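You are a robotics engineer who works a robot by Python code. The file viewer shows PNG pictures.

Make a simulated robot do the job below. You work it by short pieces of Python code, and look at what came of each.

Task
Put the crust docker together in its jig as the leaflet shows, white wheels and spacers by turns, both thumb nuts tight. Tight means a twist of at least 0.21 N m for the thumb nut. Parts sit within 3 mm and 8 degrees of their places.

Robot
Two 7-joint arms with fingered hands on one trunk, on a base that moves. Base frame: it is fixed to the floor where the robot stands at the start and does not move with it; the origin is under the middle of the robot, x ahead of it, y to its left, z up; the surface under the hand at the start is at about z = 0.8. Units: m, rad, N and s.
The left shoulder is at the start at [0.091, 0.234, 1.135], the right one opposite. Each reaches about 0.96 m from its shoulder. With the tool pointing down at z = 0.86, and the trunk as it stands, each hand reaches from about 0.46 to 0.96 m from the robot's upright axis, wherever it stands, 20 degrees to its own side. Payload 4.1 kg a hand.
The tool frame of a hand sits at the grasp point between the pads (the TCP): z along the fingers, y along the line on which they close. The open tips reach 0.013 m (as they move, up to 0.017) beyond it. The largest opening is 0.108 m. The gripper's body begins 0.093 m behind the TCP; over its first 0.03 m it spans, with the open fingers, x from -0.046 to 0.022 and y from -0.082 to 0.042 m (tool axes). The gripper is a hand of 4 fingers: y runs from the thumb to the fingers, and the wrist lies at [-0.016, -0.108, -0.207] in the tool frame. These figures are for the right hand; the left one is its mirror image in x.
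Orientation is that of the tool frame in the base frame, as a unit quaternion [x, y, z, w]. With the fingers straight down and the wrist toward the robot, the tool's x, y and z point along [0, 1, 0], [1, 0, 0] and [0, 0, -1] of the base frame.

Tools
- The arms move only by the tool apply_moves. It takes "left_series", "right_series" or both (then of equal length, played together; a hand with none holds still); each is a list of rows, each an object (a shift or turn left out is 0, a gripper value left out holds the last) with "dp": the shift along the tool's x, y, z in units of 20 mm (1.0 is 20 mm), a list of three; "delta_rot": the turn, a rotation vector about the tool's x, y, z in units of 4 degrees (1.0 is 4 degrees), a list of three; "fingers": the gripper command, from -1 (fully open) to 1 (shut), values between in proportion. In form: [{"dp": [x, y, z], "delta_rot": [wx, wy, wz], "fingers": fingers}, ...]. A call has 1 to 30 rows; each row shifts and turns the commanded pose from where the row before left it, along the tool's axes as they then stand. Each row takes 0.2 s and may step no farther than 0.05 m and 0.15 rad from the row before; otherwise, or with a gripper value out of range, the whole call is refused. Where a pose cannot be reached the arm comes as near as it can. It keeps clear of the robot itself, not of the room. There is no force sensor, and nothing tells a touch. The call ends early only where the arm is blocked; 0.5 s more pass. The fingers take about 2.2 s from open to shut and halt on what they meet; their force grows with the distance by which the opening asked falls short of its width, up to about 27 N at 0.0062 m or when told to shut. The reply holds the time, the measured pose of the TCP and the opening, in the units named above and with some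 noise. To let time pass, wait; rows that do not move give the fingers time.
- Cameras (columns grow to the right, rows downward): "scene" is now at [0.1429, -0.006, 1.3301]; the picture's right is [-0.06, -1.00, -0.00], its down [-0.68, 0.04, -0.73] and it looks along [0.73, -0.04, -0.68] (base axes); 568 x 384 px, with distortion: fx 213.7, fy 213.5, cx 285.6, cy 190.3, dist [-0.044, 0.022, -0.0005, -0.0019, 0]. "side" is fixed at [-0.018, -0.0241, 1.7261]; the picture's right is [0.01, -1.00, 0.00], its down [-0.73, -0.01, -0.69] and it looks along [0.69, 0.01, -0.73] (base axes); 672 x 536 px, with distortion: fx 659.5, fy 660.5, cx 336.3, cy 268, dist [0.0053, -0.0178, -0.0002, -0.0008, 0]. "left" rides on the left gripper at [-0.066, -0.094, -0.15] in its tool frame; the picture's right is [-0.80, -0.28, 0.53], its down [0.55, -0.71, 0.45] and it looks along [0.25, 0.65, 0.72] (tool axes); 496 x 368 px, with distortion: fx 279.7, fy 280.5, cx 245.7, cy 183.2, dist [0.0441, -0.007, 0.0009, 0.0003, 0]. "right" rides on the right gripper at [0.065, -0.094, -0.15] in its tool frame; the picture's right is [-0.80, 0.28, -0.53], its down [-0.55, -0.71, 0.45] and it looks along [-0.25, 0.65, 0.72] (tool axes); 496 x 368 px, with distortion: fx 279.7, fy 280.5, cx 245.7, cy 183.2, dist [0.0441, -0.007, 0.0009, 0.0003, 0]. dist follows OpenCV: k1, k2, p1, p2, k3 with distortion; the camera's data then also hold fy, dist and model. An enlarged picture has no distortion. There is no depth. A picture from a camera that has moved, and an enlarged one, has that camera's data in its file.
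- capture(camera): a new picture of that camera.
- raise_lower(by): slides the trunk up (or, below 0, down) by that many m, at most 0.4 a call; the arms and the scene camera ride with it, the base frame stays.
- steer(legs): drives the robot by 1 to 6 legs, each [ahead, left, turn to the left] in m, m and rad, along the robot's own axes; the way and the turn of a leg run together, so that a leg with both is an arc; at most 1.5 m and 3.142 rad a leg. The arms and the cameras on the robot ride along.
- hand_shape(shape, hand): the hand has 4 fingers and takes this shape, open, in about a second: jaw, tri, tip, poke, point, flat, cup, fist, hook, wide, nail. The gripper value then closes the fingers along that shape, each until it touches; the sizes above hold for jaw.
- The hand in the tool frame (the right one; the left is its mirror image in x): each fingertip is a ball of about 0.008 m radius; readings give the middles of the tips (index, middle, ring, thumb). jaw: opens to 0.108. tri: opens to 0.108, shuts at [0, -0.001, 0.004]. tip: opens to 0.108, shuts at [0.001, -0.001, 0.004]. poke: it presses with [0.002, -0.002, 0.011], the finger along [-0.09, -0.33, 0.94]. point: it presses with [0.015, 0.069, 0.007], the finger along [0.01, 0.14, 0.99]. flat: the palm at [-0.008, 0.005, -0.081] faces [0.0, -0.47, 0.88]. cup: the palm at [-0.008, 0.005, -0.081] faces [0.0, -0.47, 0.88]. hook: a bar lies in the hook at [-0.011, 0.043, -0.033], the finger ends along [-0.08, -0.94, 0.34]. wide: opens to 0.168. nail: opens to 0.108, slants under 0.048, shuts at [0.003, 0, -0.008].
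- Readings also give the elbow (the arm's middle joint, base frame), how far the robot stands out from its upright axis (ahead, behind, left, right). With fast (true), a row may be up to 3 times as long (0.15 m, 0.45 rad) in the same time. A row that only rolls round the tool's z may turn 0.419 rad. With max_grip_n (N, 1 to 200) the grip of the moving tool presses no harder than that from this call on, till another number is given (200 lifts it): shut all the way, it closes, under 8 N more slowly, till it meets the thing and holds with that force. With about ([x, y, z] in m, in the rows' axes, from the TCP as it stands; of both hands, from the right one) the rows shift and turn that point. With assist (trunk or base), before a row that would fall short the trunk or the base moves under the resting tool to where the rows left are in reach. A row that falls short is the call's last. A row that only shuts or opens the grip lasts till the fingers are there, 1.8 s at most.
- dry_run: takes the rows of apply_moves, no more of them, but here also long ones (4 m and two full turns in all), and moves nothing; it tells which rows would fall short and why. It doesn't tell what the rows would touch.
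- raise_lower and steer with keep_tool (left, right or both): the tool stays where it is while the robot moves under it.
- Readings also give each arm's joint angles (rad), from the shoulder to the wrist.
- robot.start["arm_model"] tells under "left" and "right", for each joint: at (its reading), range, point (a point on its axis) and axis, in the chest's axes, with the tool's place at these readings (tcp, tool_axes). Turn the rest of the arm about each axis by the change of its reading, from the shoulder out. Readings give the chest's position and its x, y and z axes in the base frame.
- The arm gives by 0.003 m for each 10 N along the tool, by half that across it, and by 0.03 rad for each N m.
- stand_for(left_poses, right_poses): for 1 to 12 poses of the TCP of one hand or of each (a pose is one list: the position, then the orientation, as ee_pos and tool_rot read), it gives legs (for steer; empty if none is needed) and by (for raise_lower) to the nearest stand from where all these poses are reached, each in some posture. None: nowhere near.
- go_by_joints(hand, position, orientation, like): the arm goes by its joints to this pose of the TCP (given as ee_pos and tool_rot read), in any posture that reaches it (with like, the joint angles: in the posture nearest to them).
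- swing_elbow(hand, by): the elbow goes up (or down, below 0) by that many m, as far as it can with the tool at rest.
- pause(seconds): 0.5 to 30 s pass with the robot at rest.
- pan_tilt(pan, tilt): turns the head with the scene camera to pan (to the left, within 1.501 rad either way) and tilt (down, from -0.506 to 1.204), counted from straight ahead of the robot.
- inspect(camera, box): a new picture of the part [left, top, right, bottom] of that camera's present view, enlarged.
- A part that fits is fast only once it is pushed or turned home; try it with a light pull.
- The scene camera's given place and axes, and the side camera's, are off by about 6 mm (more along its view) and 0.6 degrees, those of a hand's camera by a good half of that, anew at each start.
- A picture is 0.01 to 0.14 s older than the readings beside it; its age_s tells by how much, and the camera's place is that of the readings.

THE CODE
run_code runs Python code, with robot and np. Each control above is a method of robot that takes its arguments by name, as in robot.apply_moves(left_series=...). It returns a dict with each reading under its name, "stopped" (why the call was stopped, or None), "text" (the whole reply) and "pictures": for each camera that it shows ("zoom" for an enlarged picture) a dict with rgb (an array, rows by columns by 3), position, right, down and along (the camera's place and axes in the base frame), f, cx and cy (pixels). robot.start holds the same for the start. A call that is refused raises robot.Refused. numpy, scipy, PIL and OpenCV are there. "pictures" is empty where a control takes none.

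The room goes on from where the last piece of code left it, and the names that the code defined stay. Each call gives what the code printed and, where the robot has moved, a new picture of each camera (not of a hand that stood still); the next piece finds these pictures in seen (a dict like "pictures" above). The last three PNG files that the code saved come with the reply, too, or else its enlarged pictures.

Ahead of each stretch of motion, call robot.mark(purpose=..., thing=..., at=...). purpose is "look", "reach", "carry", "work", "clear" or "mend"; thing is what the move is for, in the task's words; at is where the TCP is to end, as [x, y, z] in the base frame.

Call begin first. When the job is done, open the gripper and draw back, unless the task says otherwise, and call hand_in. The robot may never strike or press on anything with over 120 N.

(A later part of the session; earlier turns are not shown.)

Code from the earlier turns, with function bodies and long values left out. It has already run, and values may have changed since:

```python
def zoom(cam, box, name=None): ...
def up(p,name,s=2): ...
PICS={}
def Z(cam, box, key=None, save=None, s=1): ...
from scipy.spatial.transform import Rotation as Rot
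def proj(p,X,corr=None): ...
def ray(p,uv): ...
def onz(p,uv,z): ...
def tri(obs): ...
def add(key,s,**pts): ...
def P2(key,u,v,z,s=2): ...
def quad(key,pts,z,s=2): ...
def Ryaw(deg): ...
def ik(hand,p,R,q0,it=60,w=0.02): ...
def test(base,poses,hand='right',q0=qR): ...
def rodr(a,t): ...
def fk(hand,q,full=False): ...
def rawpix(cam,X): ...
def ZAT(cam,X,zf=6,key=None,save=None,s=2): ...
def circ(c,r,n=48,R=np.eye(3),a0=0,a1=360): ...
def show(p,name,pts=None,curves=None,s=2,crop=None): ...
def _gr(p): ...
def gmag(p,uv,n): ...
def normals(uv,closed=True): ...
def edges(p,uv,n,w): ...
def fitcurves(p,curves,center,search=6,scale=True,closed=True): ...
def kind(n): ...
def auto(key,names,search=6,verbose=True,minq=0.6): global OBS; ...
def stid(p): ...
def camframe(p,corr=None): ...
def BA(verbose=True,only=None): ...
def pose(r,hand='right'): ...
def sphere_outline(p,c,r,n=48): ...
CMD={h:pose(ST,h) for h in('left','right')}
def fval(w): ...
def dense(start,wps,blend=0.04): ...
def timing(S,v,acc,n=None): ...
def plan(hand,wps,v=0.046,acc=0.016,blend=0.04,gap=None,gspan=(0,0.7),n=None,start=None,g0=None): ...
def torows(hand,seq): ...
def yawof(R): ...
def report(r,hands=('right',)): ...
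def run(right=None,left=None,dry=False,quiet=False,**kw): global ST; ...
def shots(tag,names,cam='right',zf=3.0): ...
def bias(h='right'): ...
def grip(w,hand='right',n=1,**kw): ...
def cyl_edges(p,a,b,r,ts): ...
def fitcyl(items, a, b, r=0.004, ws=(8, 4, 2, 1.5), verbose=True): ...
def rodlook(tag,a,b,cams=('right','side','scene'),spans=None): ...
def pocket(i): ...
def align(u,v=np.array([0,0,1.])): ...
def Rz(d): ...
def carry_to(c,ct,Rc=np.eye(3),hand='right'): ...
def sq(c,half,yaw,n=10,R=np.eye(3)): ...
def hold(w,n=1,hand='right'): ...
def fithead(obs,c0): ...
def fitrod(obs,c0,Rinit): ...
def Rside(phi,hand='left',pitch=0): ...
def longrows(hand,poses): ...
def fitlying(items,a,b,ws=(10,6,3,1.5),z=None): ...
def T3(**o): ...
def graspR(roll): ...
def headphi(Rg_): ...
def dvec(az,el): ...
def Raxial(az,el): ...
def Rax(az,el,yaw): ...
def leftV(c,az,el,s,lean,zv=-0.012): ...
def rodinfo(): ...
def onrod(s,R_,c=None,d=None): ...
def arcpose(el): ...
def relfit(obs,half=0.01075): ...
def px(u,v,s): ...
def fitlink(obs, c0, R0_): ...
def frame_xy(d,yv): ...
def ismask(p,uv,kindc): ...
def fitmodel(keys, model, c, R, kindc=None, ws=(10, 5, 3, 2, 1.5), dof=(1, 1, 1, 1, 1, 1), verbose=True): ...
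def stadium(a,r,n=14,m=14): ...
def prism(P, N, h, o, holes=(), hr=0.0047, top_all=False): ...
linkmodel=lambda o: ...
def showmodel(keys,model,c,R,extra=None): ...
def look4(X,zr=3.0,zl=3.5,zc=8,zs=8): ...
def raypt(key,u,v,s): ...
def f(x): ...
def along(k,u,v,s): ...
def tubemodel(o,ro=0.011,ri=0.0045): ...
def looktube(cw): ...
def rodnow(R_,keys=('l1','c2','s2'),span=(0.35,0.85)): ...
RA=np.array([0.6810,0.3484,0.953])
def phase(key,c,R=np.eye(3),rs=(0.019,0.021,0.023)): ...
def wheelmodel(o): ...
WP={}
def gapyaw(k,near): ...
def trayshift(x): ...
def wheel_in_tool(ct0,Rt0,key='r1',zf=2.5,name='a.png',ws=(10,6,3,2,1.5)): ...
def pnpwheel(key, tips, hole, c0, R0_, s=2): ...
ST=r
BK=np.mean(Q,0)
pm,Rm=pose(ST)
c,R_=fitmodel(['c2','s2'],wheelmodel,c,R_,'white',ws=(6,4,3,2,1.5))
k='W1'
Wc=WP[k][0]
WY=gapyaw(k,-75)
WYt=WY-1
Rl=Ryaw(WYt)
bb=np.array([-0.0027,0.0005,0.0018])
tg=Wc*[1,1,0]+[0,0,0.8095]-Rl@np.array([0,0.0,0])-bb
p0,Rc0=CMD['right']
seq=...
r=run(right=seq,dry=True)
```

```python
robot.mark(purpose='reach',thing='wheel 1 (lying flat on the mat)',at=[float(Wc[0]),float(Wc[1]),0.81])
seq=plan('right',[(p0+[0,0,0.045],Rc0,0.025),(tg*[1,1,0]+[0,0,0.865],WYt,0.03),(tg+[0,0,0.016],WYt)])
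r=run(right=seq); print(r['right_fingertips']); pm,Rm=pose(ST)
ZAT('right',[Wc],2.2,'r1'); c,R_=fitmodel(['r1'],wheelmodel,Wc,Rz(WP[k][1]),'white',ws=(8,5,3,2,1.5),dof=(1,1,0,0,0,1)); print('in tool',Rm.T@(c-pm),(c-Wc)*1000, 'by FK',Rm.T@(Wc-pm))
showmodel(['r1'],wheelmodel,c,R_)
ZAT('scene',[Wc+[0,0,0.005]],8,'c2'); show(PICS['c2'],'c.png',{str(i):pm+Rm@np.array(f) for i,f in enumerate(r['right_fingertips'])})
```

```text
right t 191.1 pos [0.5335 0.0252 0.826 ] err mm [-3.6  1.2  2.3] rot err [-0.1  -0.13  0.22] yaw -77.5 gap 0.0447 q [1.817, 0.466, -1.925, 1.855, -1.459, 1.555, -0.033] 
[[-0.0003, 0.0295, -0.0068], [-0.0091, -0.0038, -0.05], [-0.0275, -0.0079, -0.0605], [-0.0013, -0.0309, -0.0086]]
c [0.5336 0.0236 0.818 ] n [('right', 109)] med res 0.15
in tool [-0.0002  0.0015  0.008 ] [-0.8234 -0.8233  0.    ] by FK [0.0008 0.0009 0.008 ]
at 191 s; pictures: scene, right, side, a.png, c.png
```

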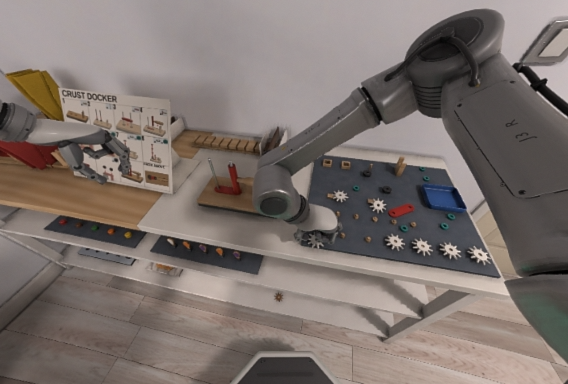

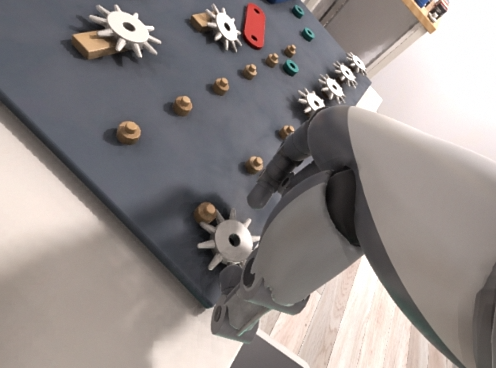

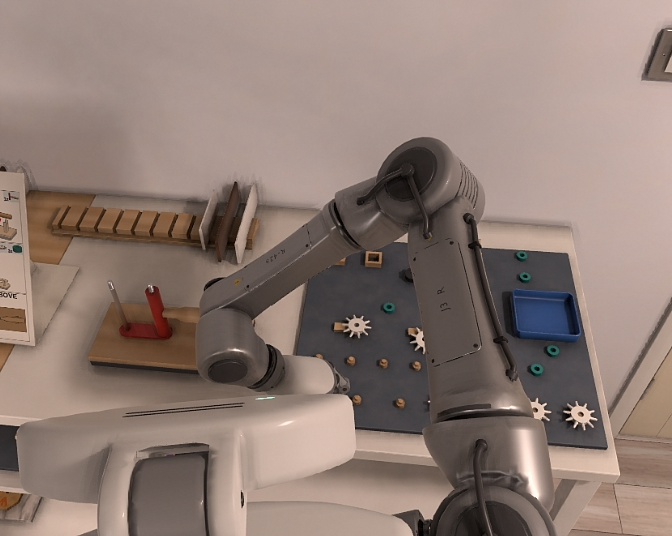

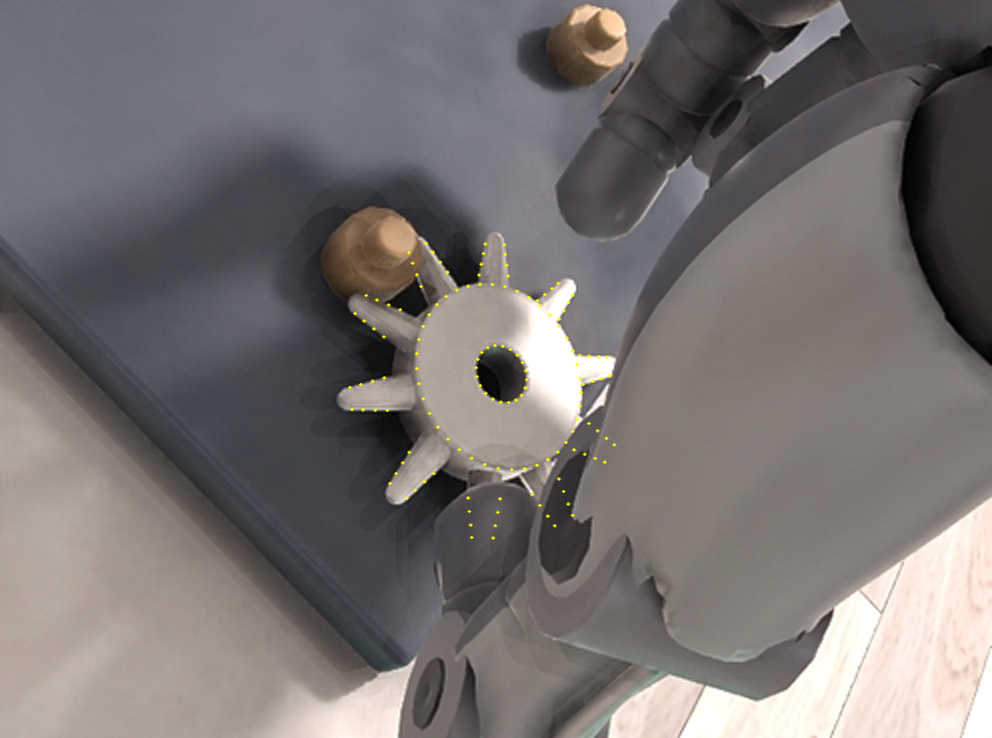

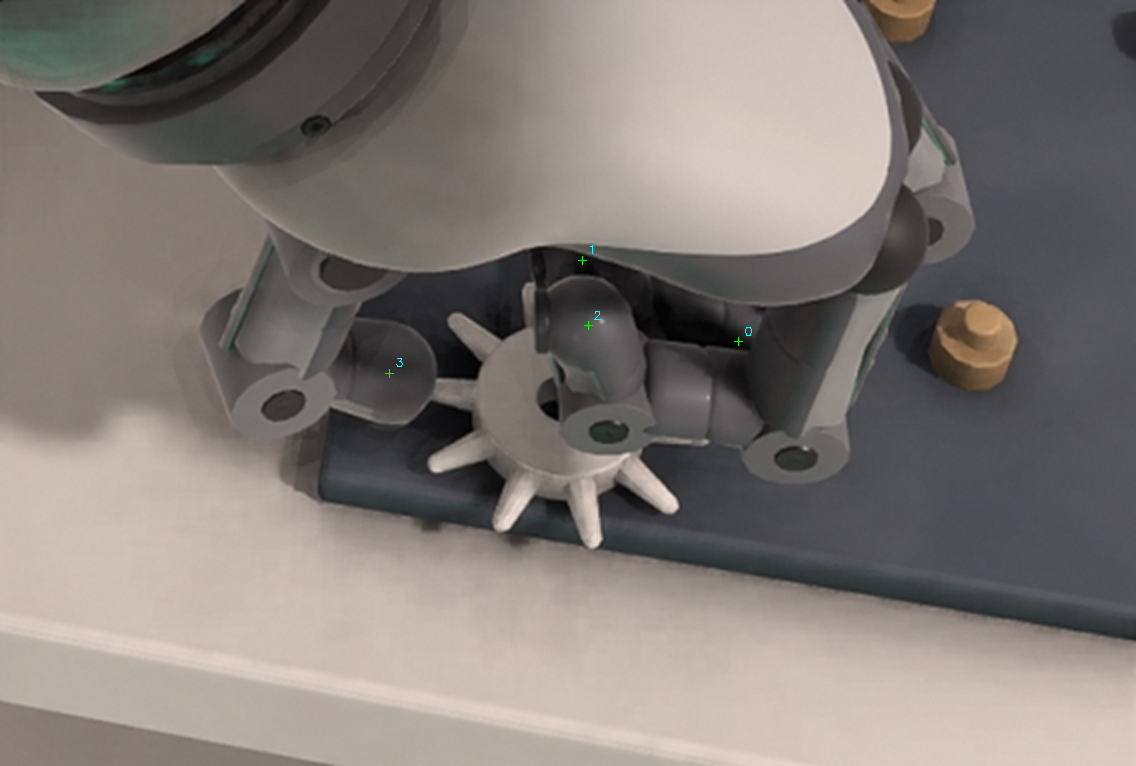

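```python
tg2=tg+Rl@np.array([0.001,0.0012,0]); tg2[2]=0.8072
r=run(right=plan('right',[(tg2,WYt)],v=0.006,acc=0.004)); print(r['right_fingertips'])
r=grip(0.0,n=6,max_grip_n=8); pm,Rm=pose(ST)
ct,Rtw=wheel_in_tool(Rm.T@(Wc-pm),Rm.T@Rz(WP[k][1]),zf=3,name=None); show(PICS['r1'],'a.png')
ZAT('scene',[Wc],13,'c2'); show(PICS['c2'],'c.png',{str(i):pm+Rm@np.array(f) for i,f in enumerate(r['right_fingertips'])})
```

```text
right t 192.3 pos [0.5351 0.0243 0.8105] err mm [-3.3  1.3  3.3] rot err [-0.22 -0.14  0.22] yaw -77.5 gap 0.0451 q [1.792, 0.452, -1.939, 1.838, -1.482, 1.545, -0.03] 
[[-0.0004, 0.0299, -0.008], [-0.0091, -0.0038, -0.05], [-0.0275, -0.0079, -0.0605], [-0.0013, -0.0309, -0.0086]]
right t 194.0 pos [0.5349 0.024  0.8122] err mm [-3.5  1.   5. ] rot err [-0.22 -0.14  0.1 ] yaw -77.6 gap 0.0271 q [1.794, 0.454, -1.937, 1.84, -1.48, 1.545, -0.028] 
[[0.0006, 0.0213, -0.007], [-0.0092, -0.0045, -0.0506], [-0.0275, -0.0079, -0.0605], [-0.0009, -0.0251, -0.0081]]
c [0.5352 0.0246 0.8179] n [('right', 93)] med res 0.08
wheel in tool mm [ 0.4 -0.5 -5.7] normal (x,y) deg [0. 0.] world tilt [-0.1  0.2]
at 194 s; pictures: scene, right, side, a.png, c.png
```

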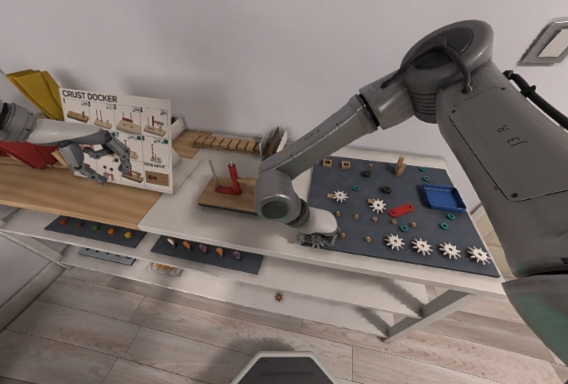

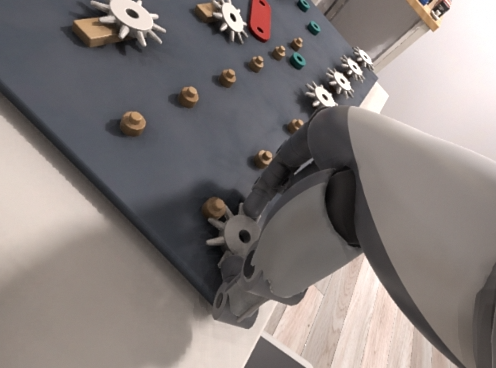

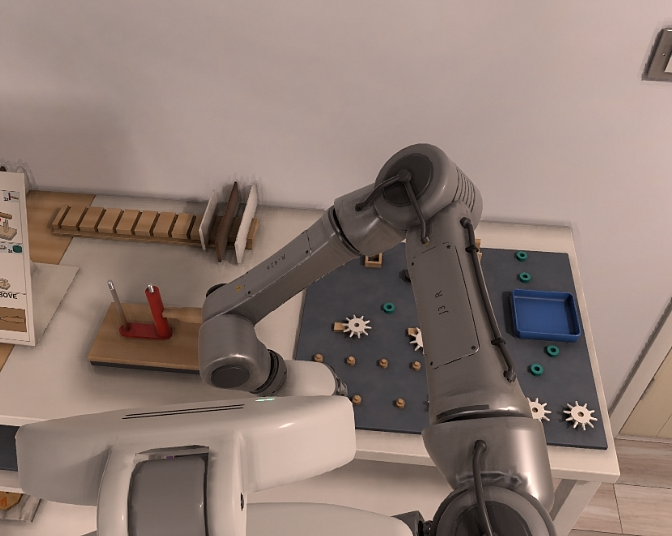

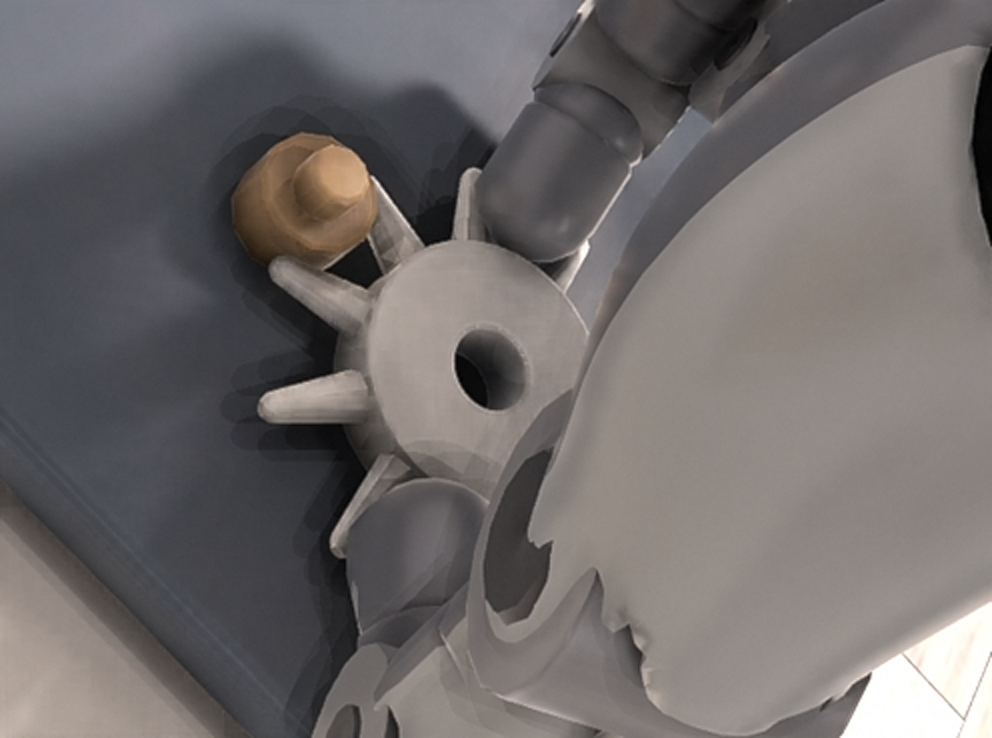

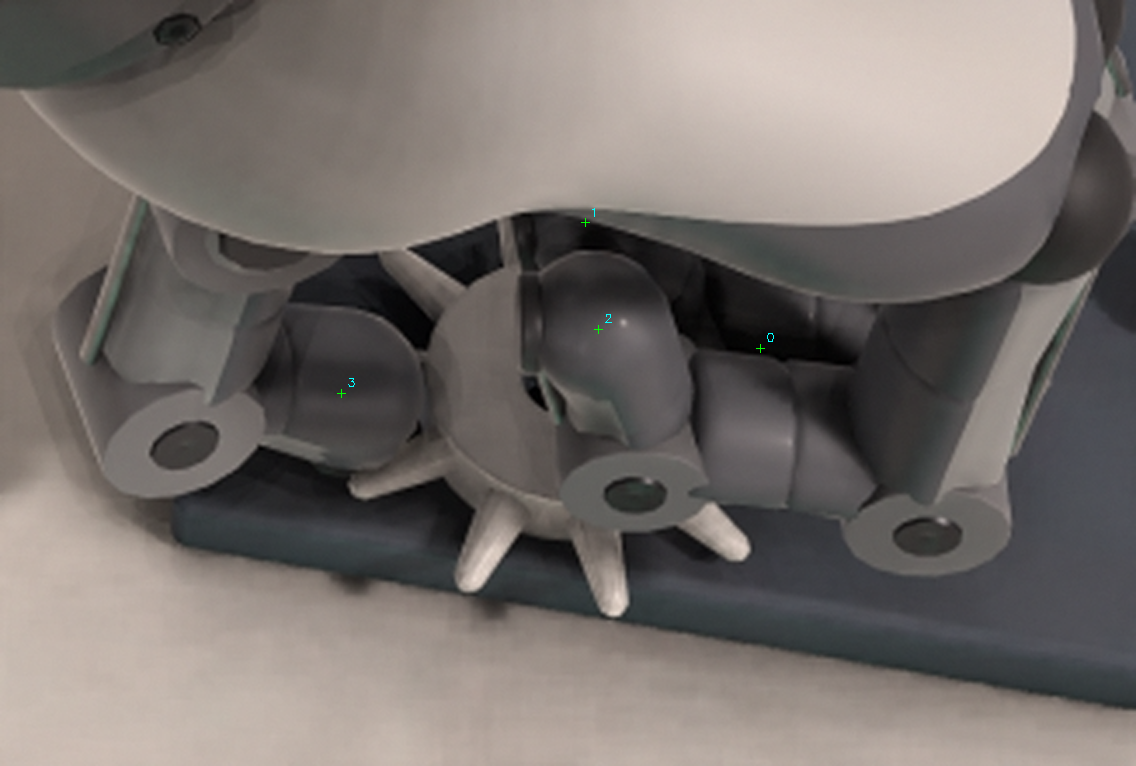

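```python
robot.mark(purpose='carry',thing='wheel 1',at=[float(RA[0]),float(RA[1]),0.93])
p0,Rc0=CMD['right']
r=run(right=[(p0+[0,0,d],Rc0,0.0) for d in(0.001,0.002,0.0035,0.005,0.007,0.010,0.014,0.018)]); print(r['right_fingertips']); pm,Rm=pose(ST)
ct,Rtw=wheel_in_tool(ct,Rtw,zf=3)
ZAT('scene',[Wc+[0,0,0.008]],11,'c2'); show(PICS['c2'],'c.png',{str(i):pm+Rm@np.array(f) for i,f in enumerate(r['right_fingertips'])})
```

```text
right t 196.1 pos [0.5361 0.024  0.8272] err mm [-2.3  1.   2. ] rot err [-0.13  0.1   0.1 ] yaw -77.6 gap 0.0201 q [1.817, 0.475, -1.922, 1.855, -1.459, 1.559, -0.038] 
[[0.0018, 0.0127, -0.0054], [-0.0092, -0.0045, -0.0506], [-0.0275, -0.0079, -0.0605], [-0.0028, -0.031, -0.0072]]
c [0.541  0.0338 0.8465] n [('right', 69)] med res 0.24
wheel in tool mm [  6.9  -8.5 -19.3] normal (x,y) deg [-4.1  7.4] world tilt [-2.3 -7.9]
at 196 s; pictures: scene, right, side, a.png, c.png
```

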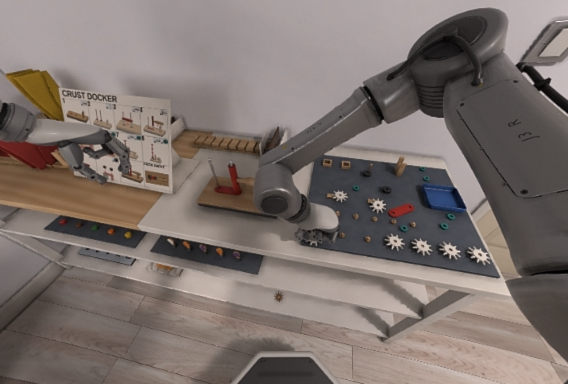

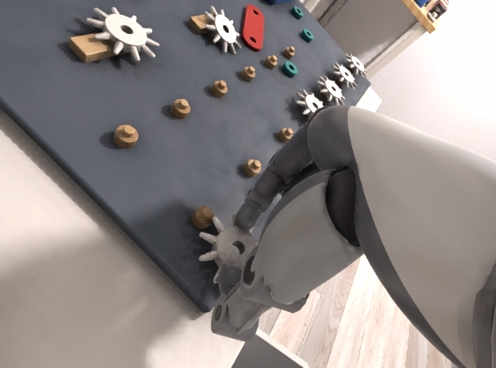

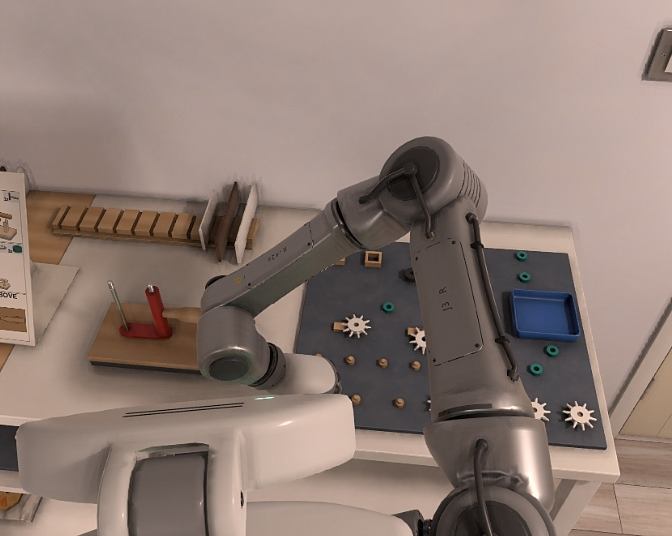

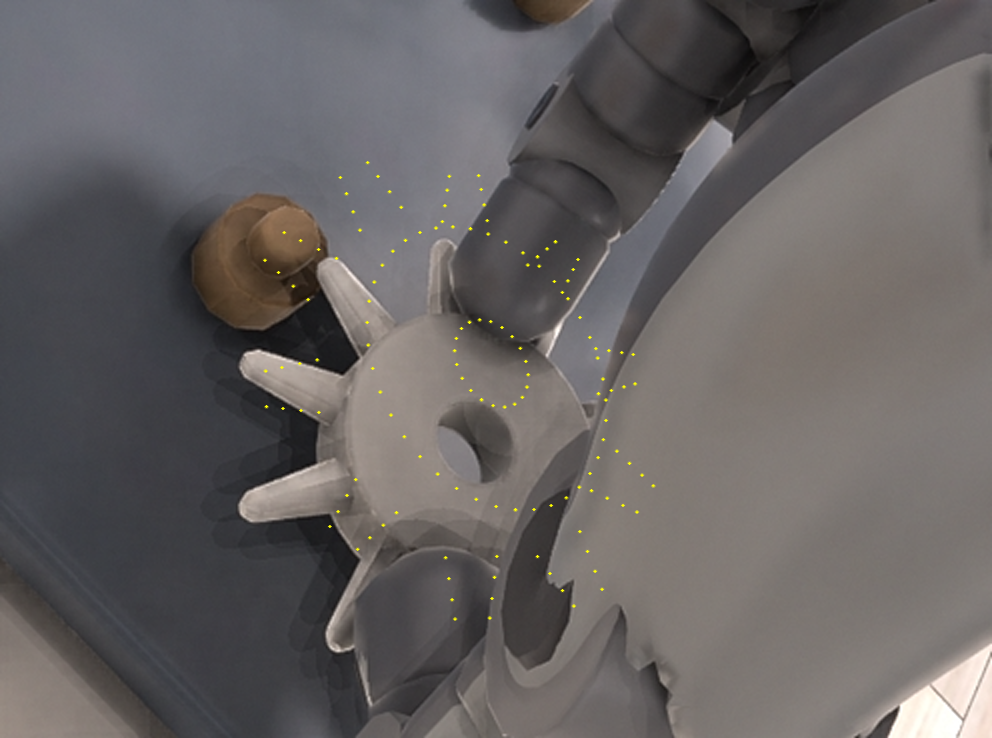

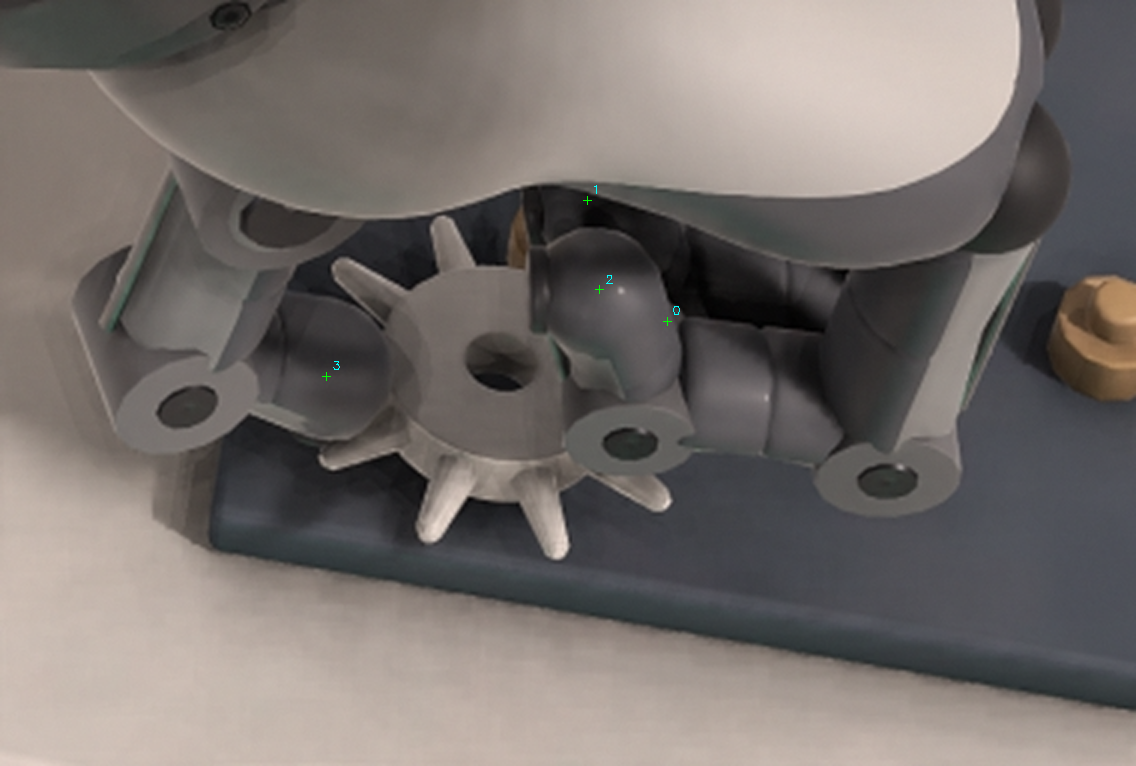

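```python
def tipsnow():
    r=robot.dry_run(right_series=[{'dp':[0,0,0]}]); k=[k for k in r if 'fingertips' in k][0]; p,R=CMD['right']; return ((np.array(r[k])-p)@R*1000).round(1)
print(tipsnow()); print(ST['text'][:1200])
pm,Rm=pose(ST)
c,R_=pnpwheel('r1',{0:(443,242),1:(323,263),2:(245,362),3:(243,508),4:(333,646)},(475,442),pm+Rm@np.array([0,-0.008,-0.004]),Rz(WY+18))
c,R_=fitmodel(['r1','c2'],wheelmodel,c,R_,None,ws=(4,3,2,1.5)); ct=Rm.T@(c-pm); Rtw=Rm.T@R_; print(c,ct*1000,np.degrees(Rtw[:2,2]))
showmodel(['r1','c2'],wheelmodel,c,R_)
```

```text
[[ -0.5  10.1  -6.8]
 [-11.2  -6.5 -52.8]
 [-29.8 -10.6 -61.8]
 [ -4.5 -32.7  -9.8]]
clock: 196.1
left_ee_pos: [0.5392, 0.519, 1.0004]
left_tool_rot: [0.873, 0.487, 0.0, 0.002]
left_finger_gap: 0.0266
left_shape: tri
left_fingertips: [[-0.009, 0.0226, 0.0059], [0.0103, 0.0223, 0.0041], [0.027, -0.0071, -0.0602], [0.0014, -0.0233, 0.0043]]
left_joint angles: [2.093, 1.864, -2.26, 1.874, -0.956, 0.754, 2.525]
left_elbow: [0.1294, 0.6609, 1.2577]
right_ee_pos: [0.5361, 0.024, 0.8272]
right_tool_rot: [0.994, 0.108, -0.001, 0.001]
right_finger_gap: 0.0201
right_shape: nail
right_fingertips: [[0.0018, 0.0127, -0.0054], [-0.0092, -0.0045, -0.0506], [-0.0275, -0.0079, -0.0605], [-0.0028, -0.031, -0.0072]]
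right_joint angles: [1.817, 0.475, -1.922, 1.855, -1.459, 1.559, -0.038]
right_elbow: [0.5706, -0.1297, 1.237]
right joints allow a turn about the tool's z of: [3.665, -4.189]
trunk travel left (down, up): [-0.626, 0.314]
robot x, y, heading: [0.0809, 0.056, 0.115]
stands out: [0.572, 0.289, 0.672, 0.315]
chest position: [0.0841, 0.0582, 1.1196]
chest axes: [[0.9929, 0.1188, -0.0035], [-0.1188, 0.9929, -0.0021], [0.0033, 0.0025, 1.0]]
head pan, tilt: [0.002, 0.798]
[ 0.1  0.4  0.5 -0.2 -0.6 -0.6  0.2  0.8  0.2 -0.3 -0.3 -0.2]
c [0.5344 0.034  0.8342] n [('right', 135), ('scene', 99)] med res 0.24
[0.5344 0.034  0.8342] [  0.508  -10.0808  -7.0545] [4.4655 2.7742]
at 196 s; pictures: scene, side, a.png, b.png
```

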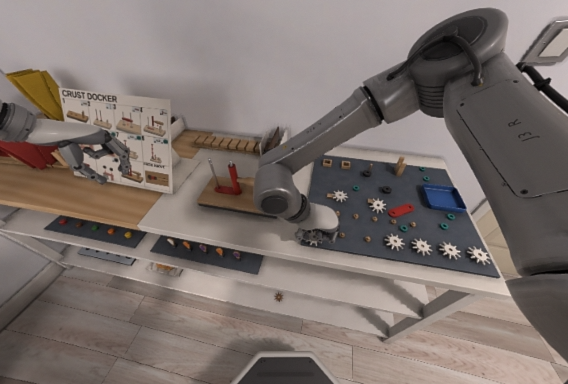

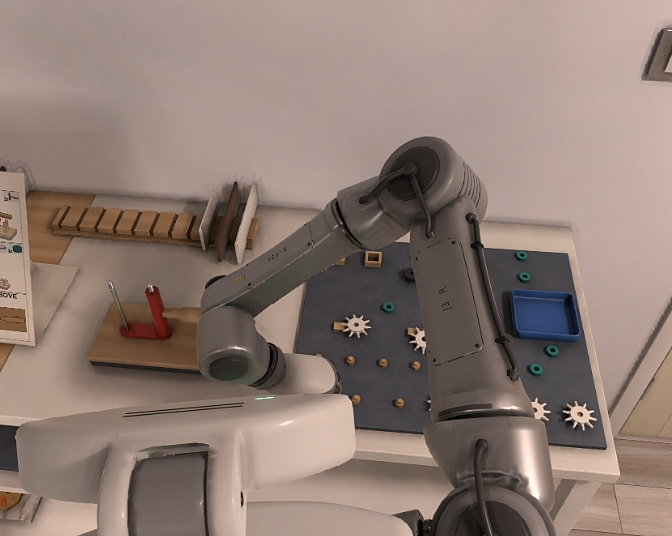

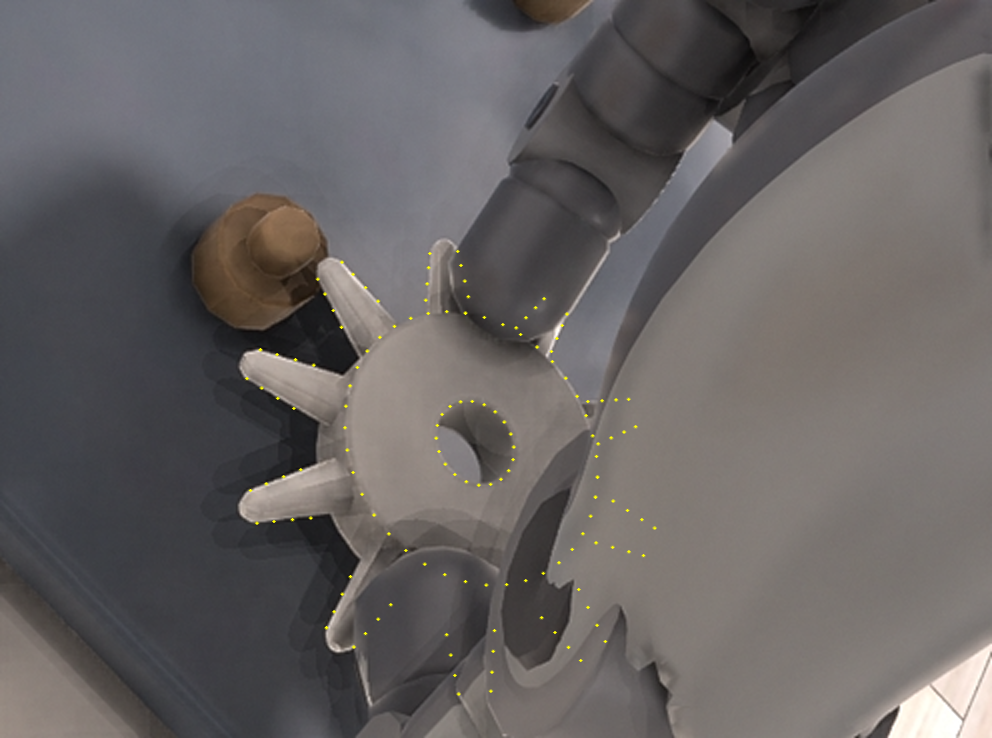

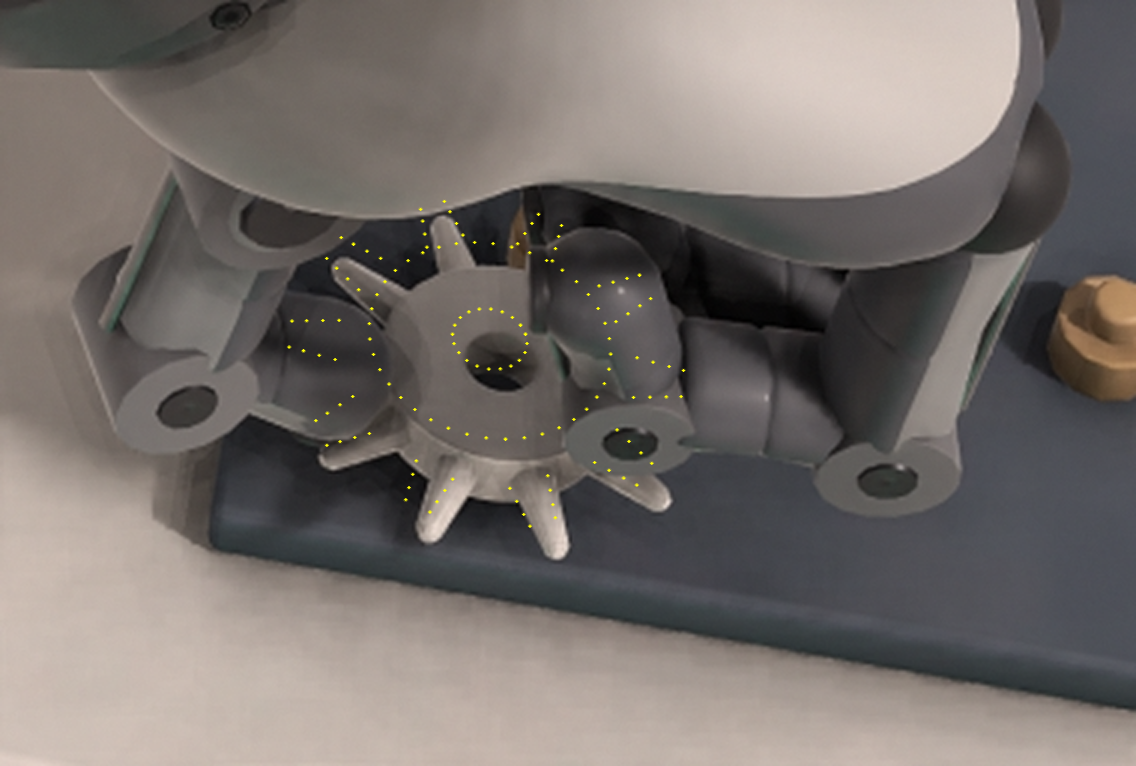

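```python
r=robot.pause(seconds=2.0); ST=r; report(r); print(r['right_fingertips']); pm,Rm=pose(ST)
ZAT('right',[pm+Rm@np.array([0,-0.008,-0.004])],3,'r1'); ZAT('scene',[Wc+[0,0,0.008]],11,'c2')
c=pm+Rm@np.array([-0.001,-0.008,-0.003])
c,R_=fitmodel(['r1','c2'],wheelmodel,c,R_,None,ws=(12,8,4,3,2,1.5)); ct=Rm.T@(c-pm); Rtw=Rm.T@R_; print(c,ct*1000,np.degrees(Rtw[:2,2]))
showmodel(['r1','c2'],wheelmodel,c,R_)
```

```text
right t 198.1 pos [0.5361 0.0236 0.827 ] err mm [-2.3  0.6  1.8] rot err [-0.13  0.1   0.1 ] yaw -77.6 gap 0.0211 q [1.817, 0.475, -1.922, 1.855, -1.459, 1.559, -0.038] 
[[0.0018, 0.0127, -0.0054], [-0.0095, -0.0032, -0.0631], [-0.0269, -0.0045, -0.071], [-0.0028, -0.031, -0.0072]]
c [0.5334 0.0315 0.8312] n [('right', 131), ('scene', 126)] med res 0.24
[0.5334 0.0315 0.8312] [-0.9622 -8.2851 -4.2247] [4.9426 0.9029]
at 198 s; pictures: scene, side, a.png, b.png
```

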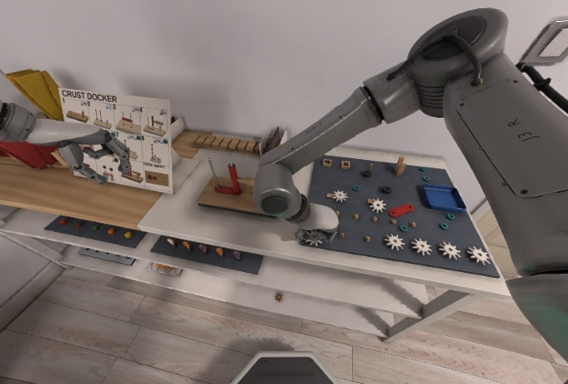

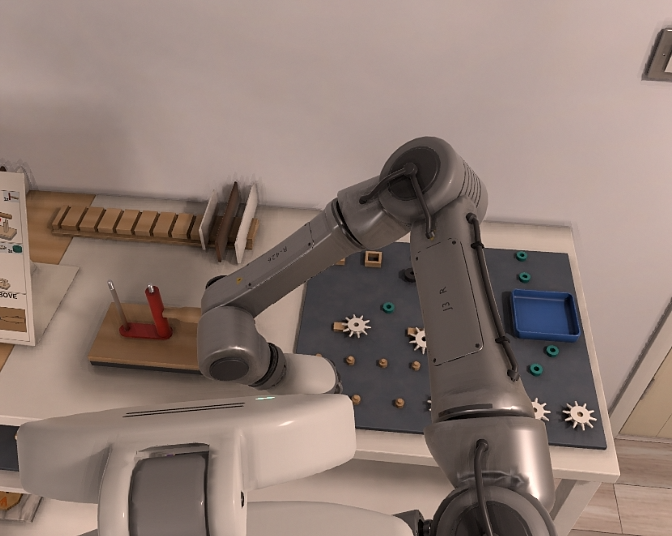

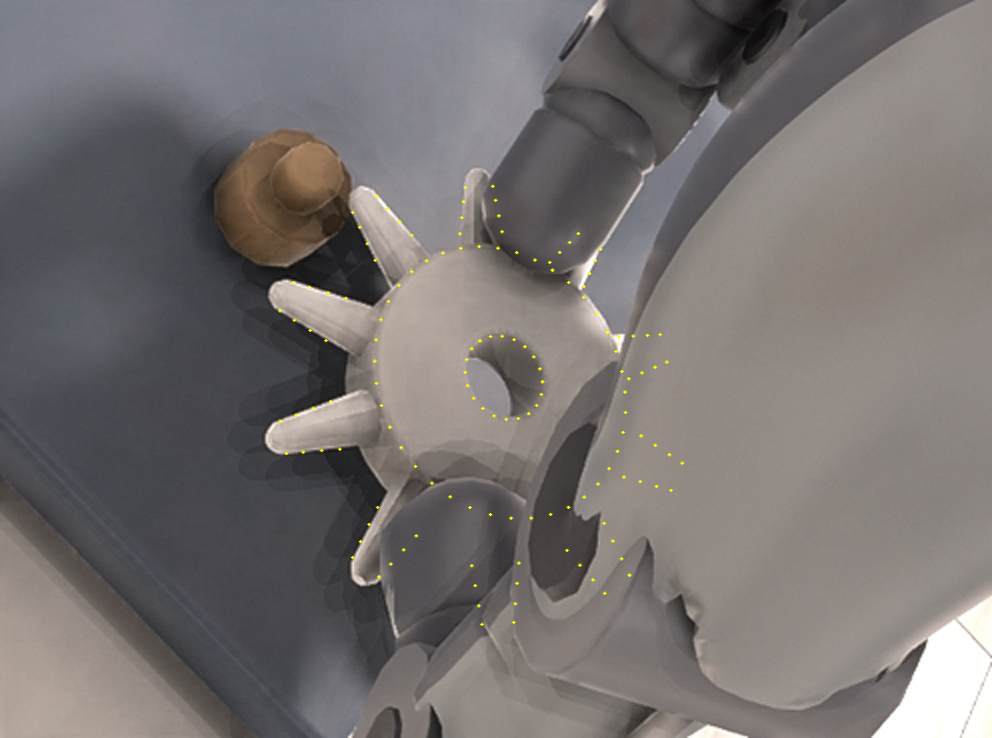

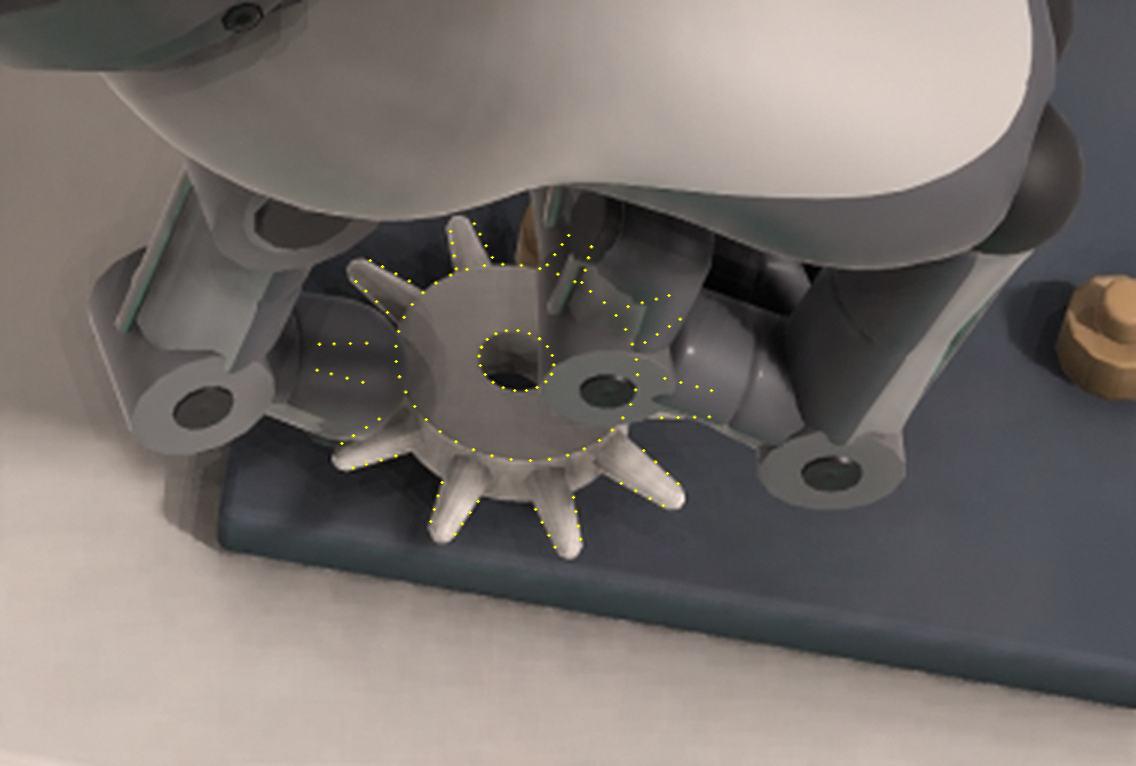

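```python
BJ=np.array([-0.0027,0.0012,0.0015])
def placepose(ct,Rtw,top,ph=None,yaw0=-6):
    # hand pose that puts the part's top centre at `top`, level, spikes at phase ph (mod 36) with the hand yaw nearest yaw0
    R=align(Ryaw(yaw0)@Rtw[:,2],np.array([0,0,1.]))@Ryaw(yaw0)
    if ph is not None:
        W=R@Rtw; d=(ph-np.degrees(np.arctan2(W[1,0],W[0,0]))+18)%36-18; R=Rz(d)@R
    return np.array(top)-R@ct-BJ,R
def lookpart(model,c0,R0_,kindc,names='abc',zs=(3,4.5,10,10),use=('l1','c2','s2'),ws=(14,8,5,3,2,1.5),dof=(1,1,1,1,1,1),span=(0.3,0.8)):
    X=np.array(c0)+[0,0,-0.012]
    ZAT('right',[c0],zs[0],'r1'); ZAT('left',[X],zs[1],'l1'); ZAT('scene',[X],zs[2],'c2'); ZAT('side',[X],zs[3],'s2')
    c,R_=fitmodel(list(use),model,c0,R0_,kindc,ws=ws,dof=dof)
    showmodel(['r1','l1','c2'],model,c,R_,{'rA':RA}); return c,R_
tg,Rt=placepose(ct,Rtw,RA+[0,0,0.018],13); print(tg,yawof(Rt))
p0,Rc0=CMD['right']
seq=plan('right',[(p0+[0.015,0.035,0.16],Rc0,0.11),(tg+[0,0,0.022],Rt,0.025),(tg,Rt)],v=0.044,acc=0.010)
print(np.round([s[0] for s in seq],3))
r=run(right=seq); print(r['right_fingertips']); pm,Rm=pose(ST)
c,R_=lookpart(wheelmodel,pm+Rm@ct,Rm@Rtw,'white'); print('bottom-RA',((c-0.008*R_[:,2]-RA)*1000).round(1),'tilt',np.degrees(R_[:2,2]).round(1),'phase',np.degrees(np.arctan2(R_[1,0],R_[0,0]))%36)
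```

```text
[0.6922 0.3472 0.9655] -9.111287781960254
[[0.539 0.024 0.831]
 [0.54  0.027 0.845]
 [0.542 0.032 0.868]
 [0.546 0.041 0.9  ]
 [0.554 0.058 0.936]
 [0.567 0.085 0.965]
 [0.575 0.103 0.975]
 [0.585 0.123 0.982]
 [0.596 0.147 0.986]
 [0.611 0.177 0.986]
 [0.625 0.207 0.986]
 [0.639 0.237 0.987]
 [0.654 0.267 0.987]
 [0.668 0.297 0.987]
 [0.679 0.321 0.987]
 [0.687 0.337 0.987]
 [0.691 0.345 0.982]
 [0.692 0.347 0.97 ]
 [0.692 0.347 0.966]]
right t 202.2 pos [0.6895 0.348  0.9676] err mm [-2.7  0.8  2.1] rot err [0.09 0.07 0.07] yaw -9.0 gap 0.0219 q [1.99, 0.131, -1.644, 1.051, -1.721, 1.293, -1.452] 
[[0.0026, 0.0122, -0.0056], [-0.009, -0.0041, -0.0608], [-0.0276, -0.0061, -0.0695], [-0.0007, -0.0303, -0.0078]]
c [0.6821 0.3486 0.9716] n [('left', 40), ('scene', 17), ('side', 5)] med res 0.18
bottom-RA [ 1.   0.1 10.6] tilt [0.6 0.6] phase 13.583453301603136
at 202 s; pictures: scene, right, side, a.png, b.png, c.png
```

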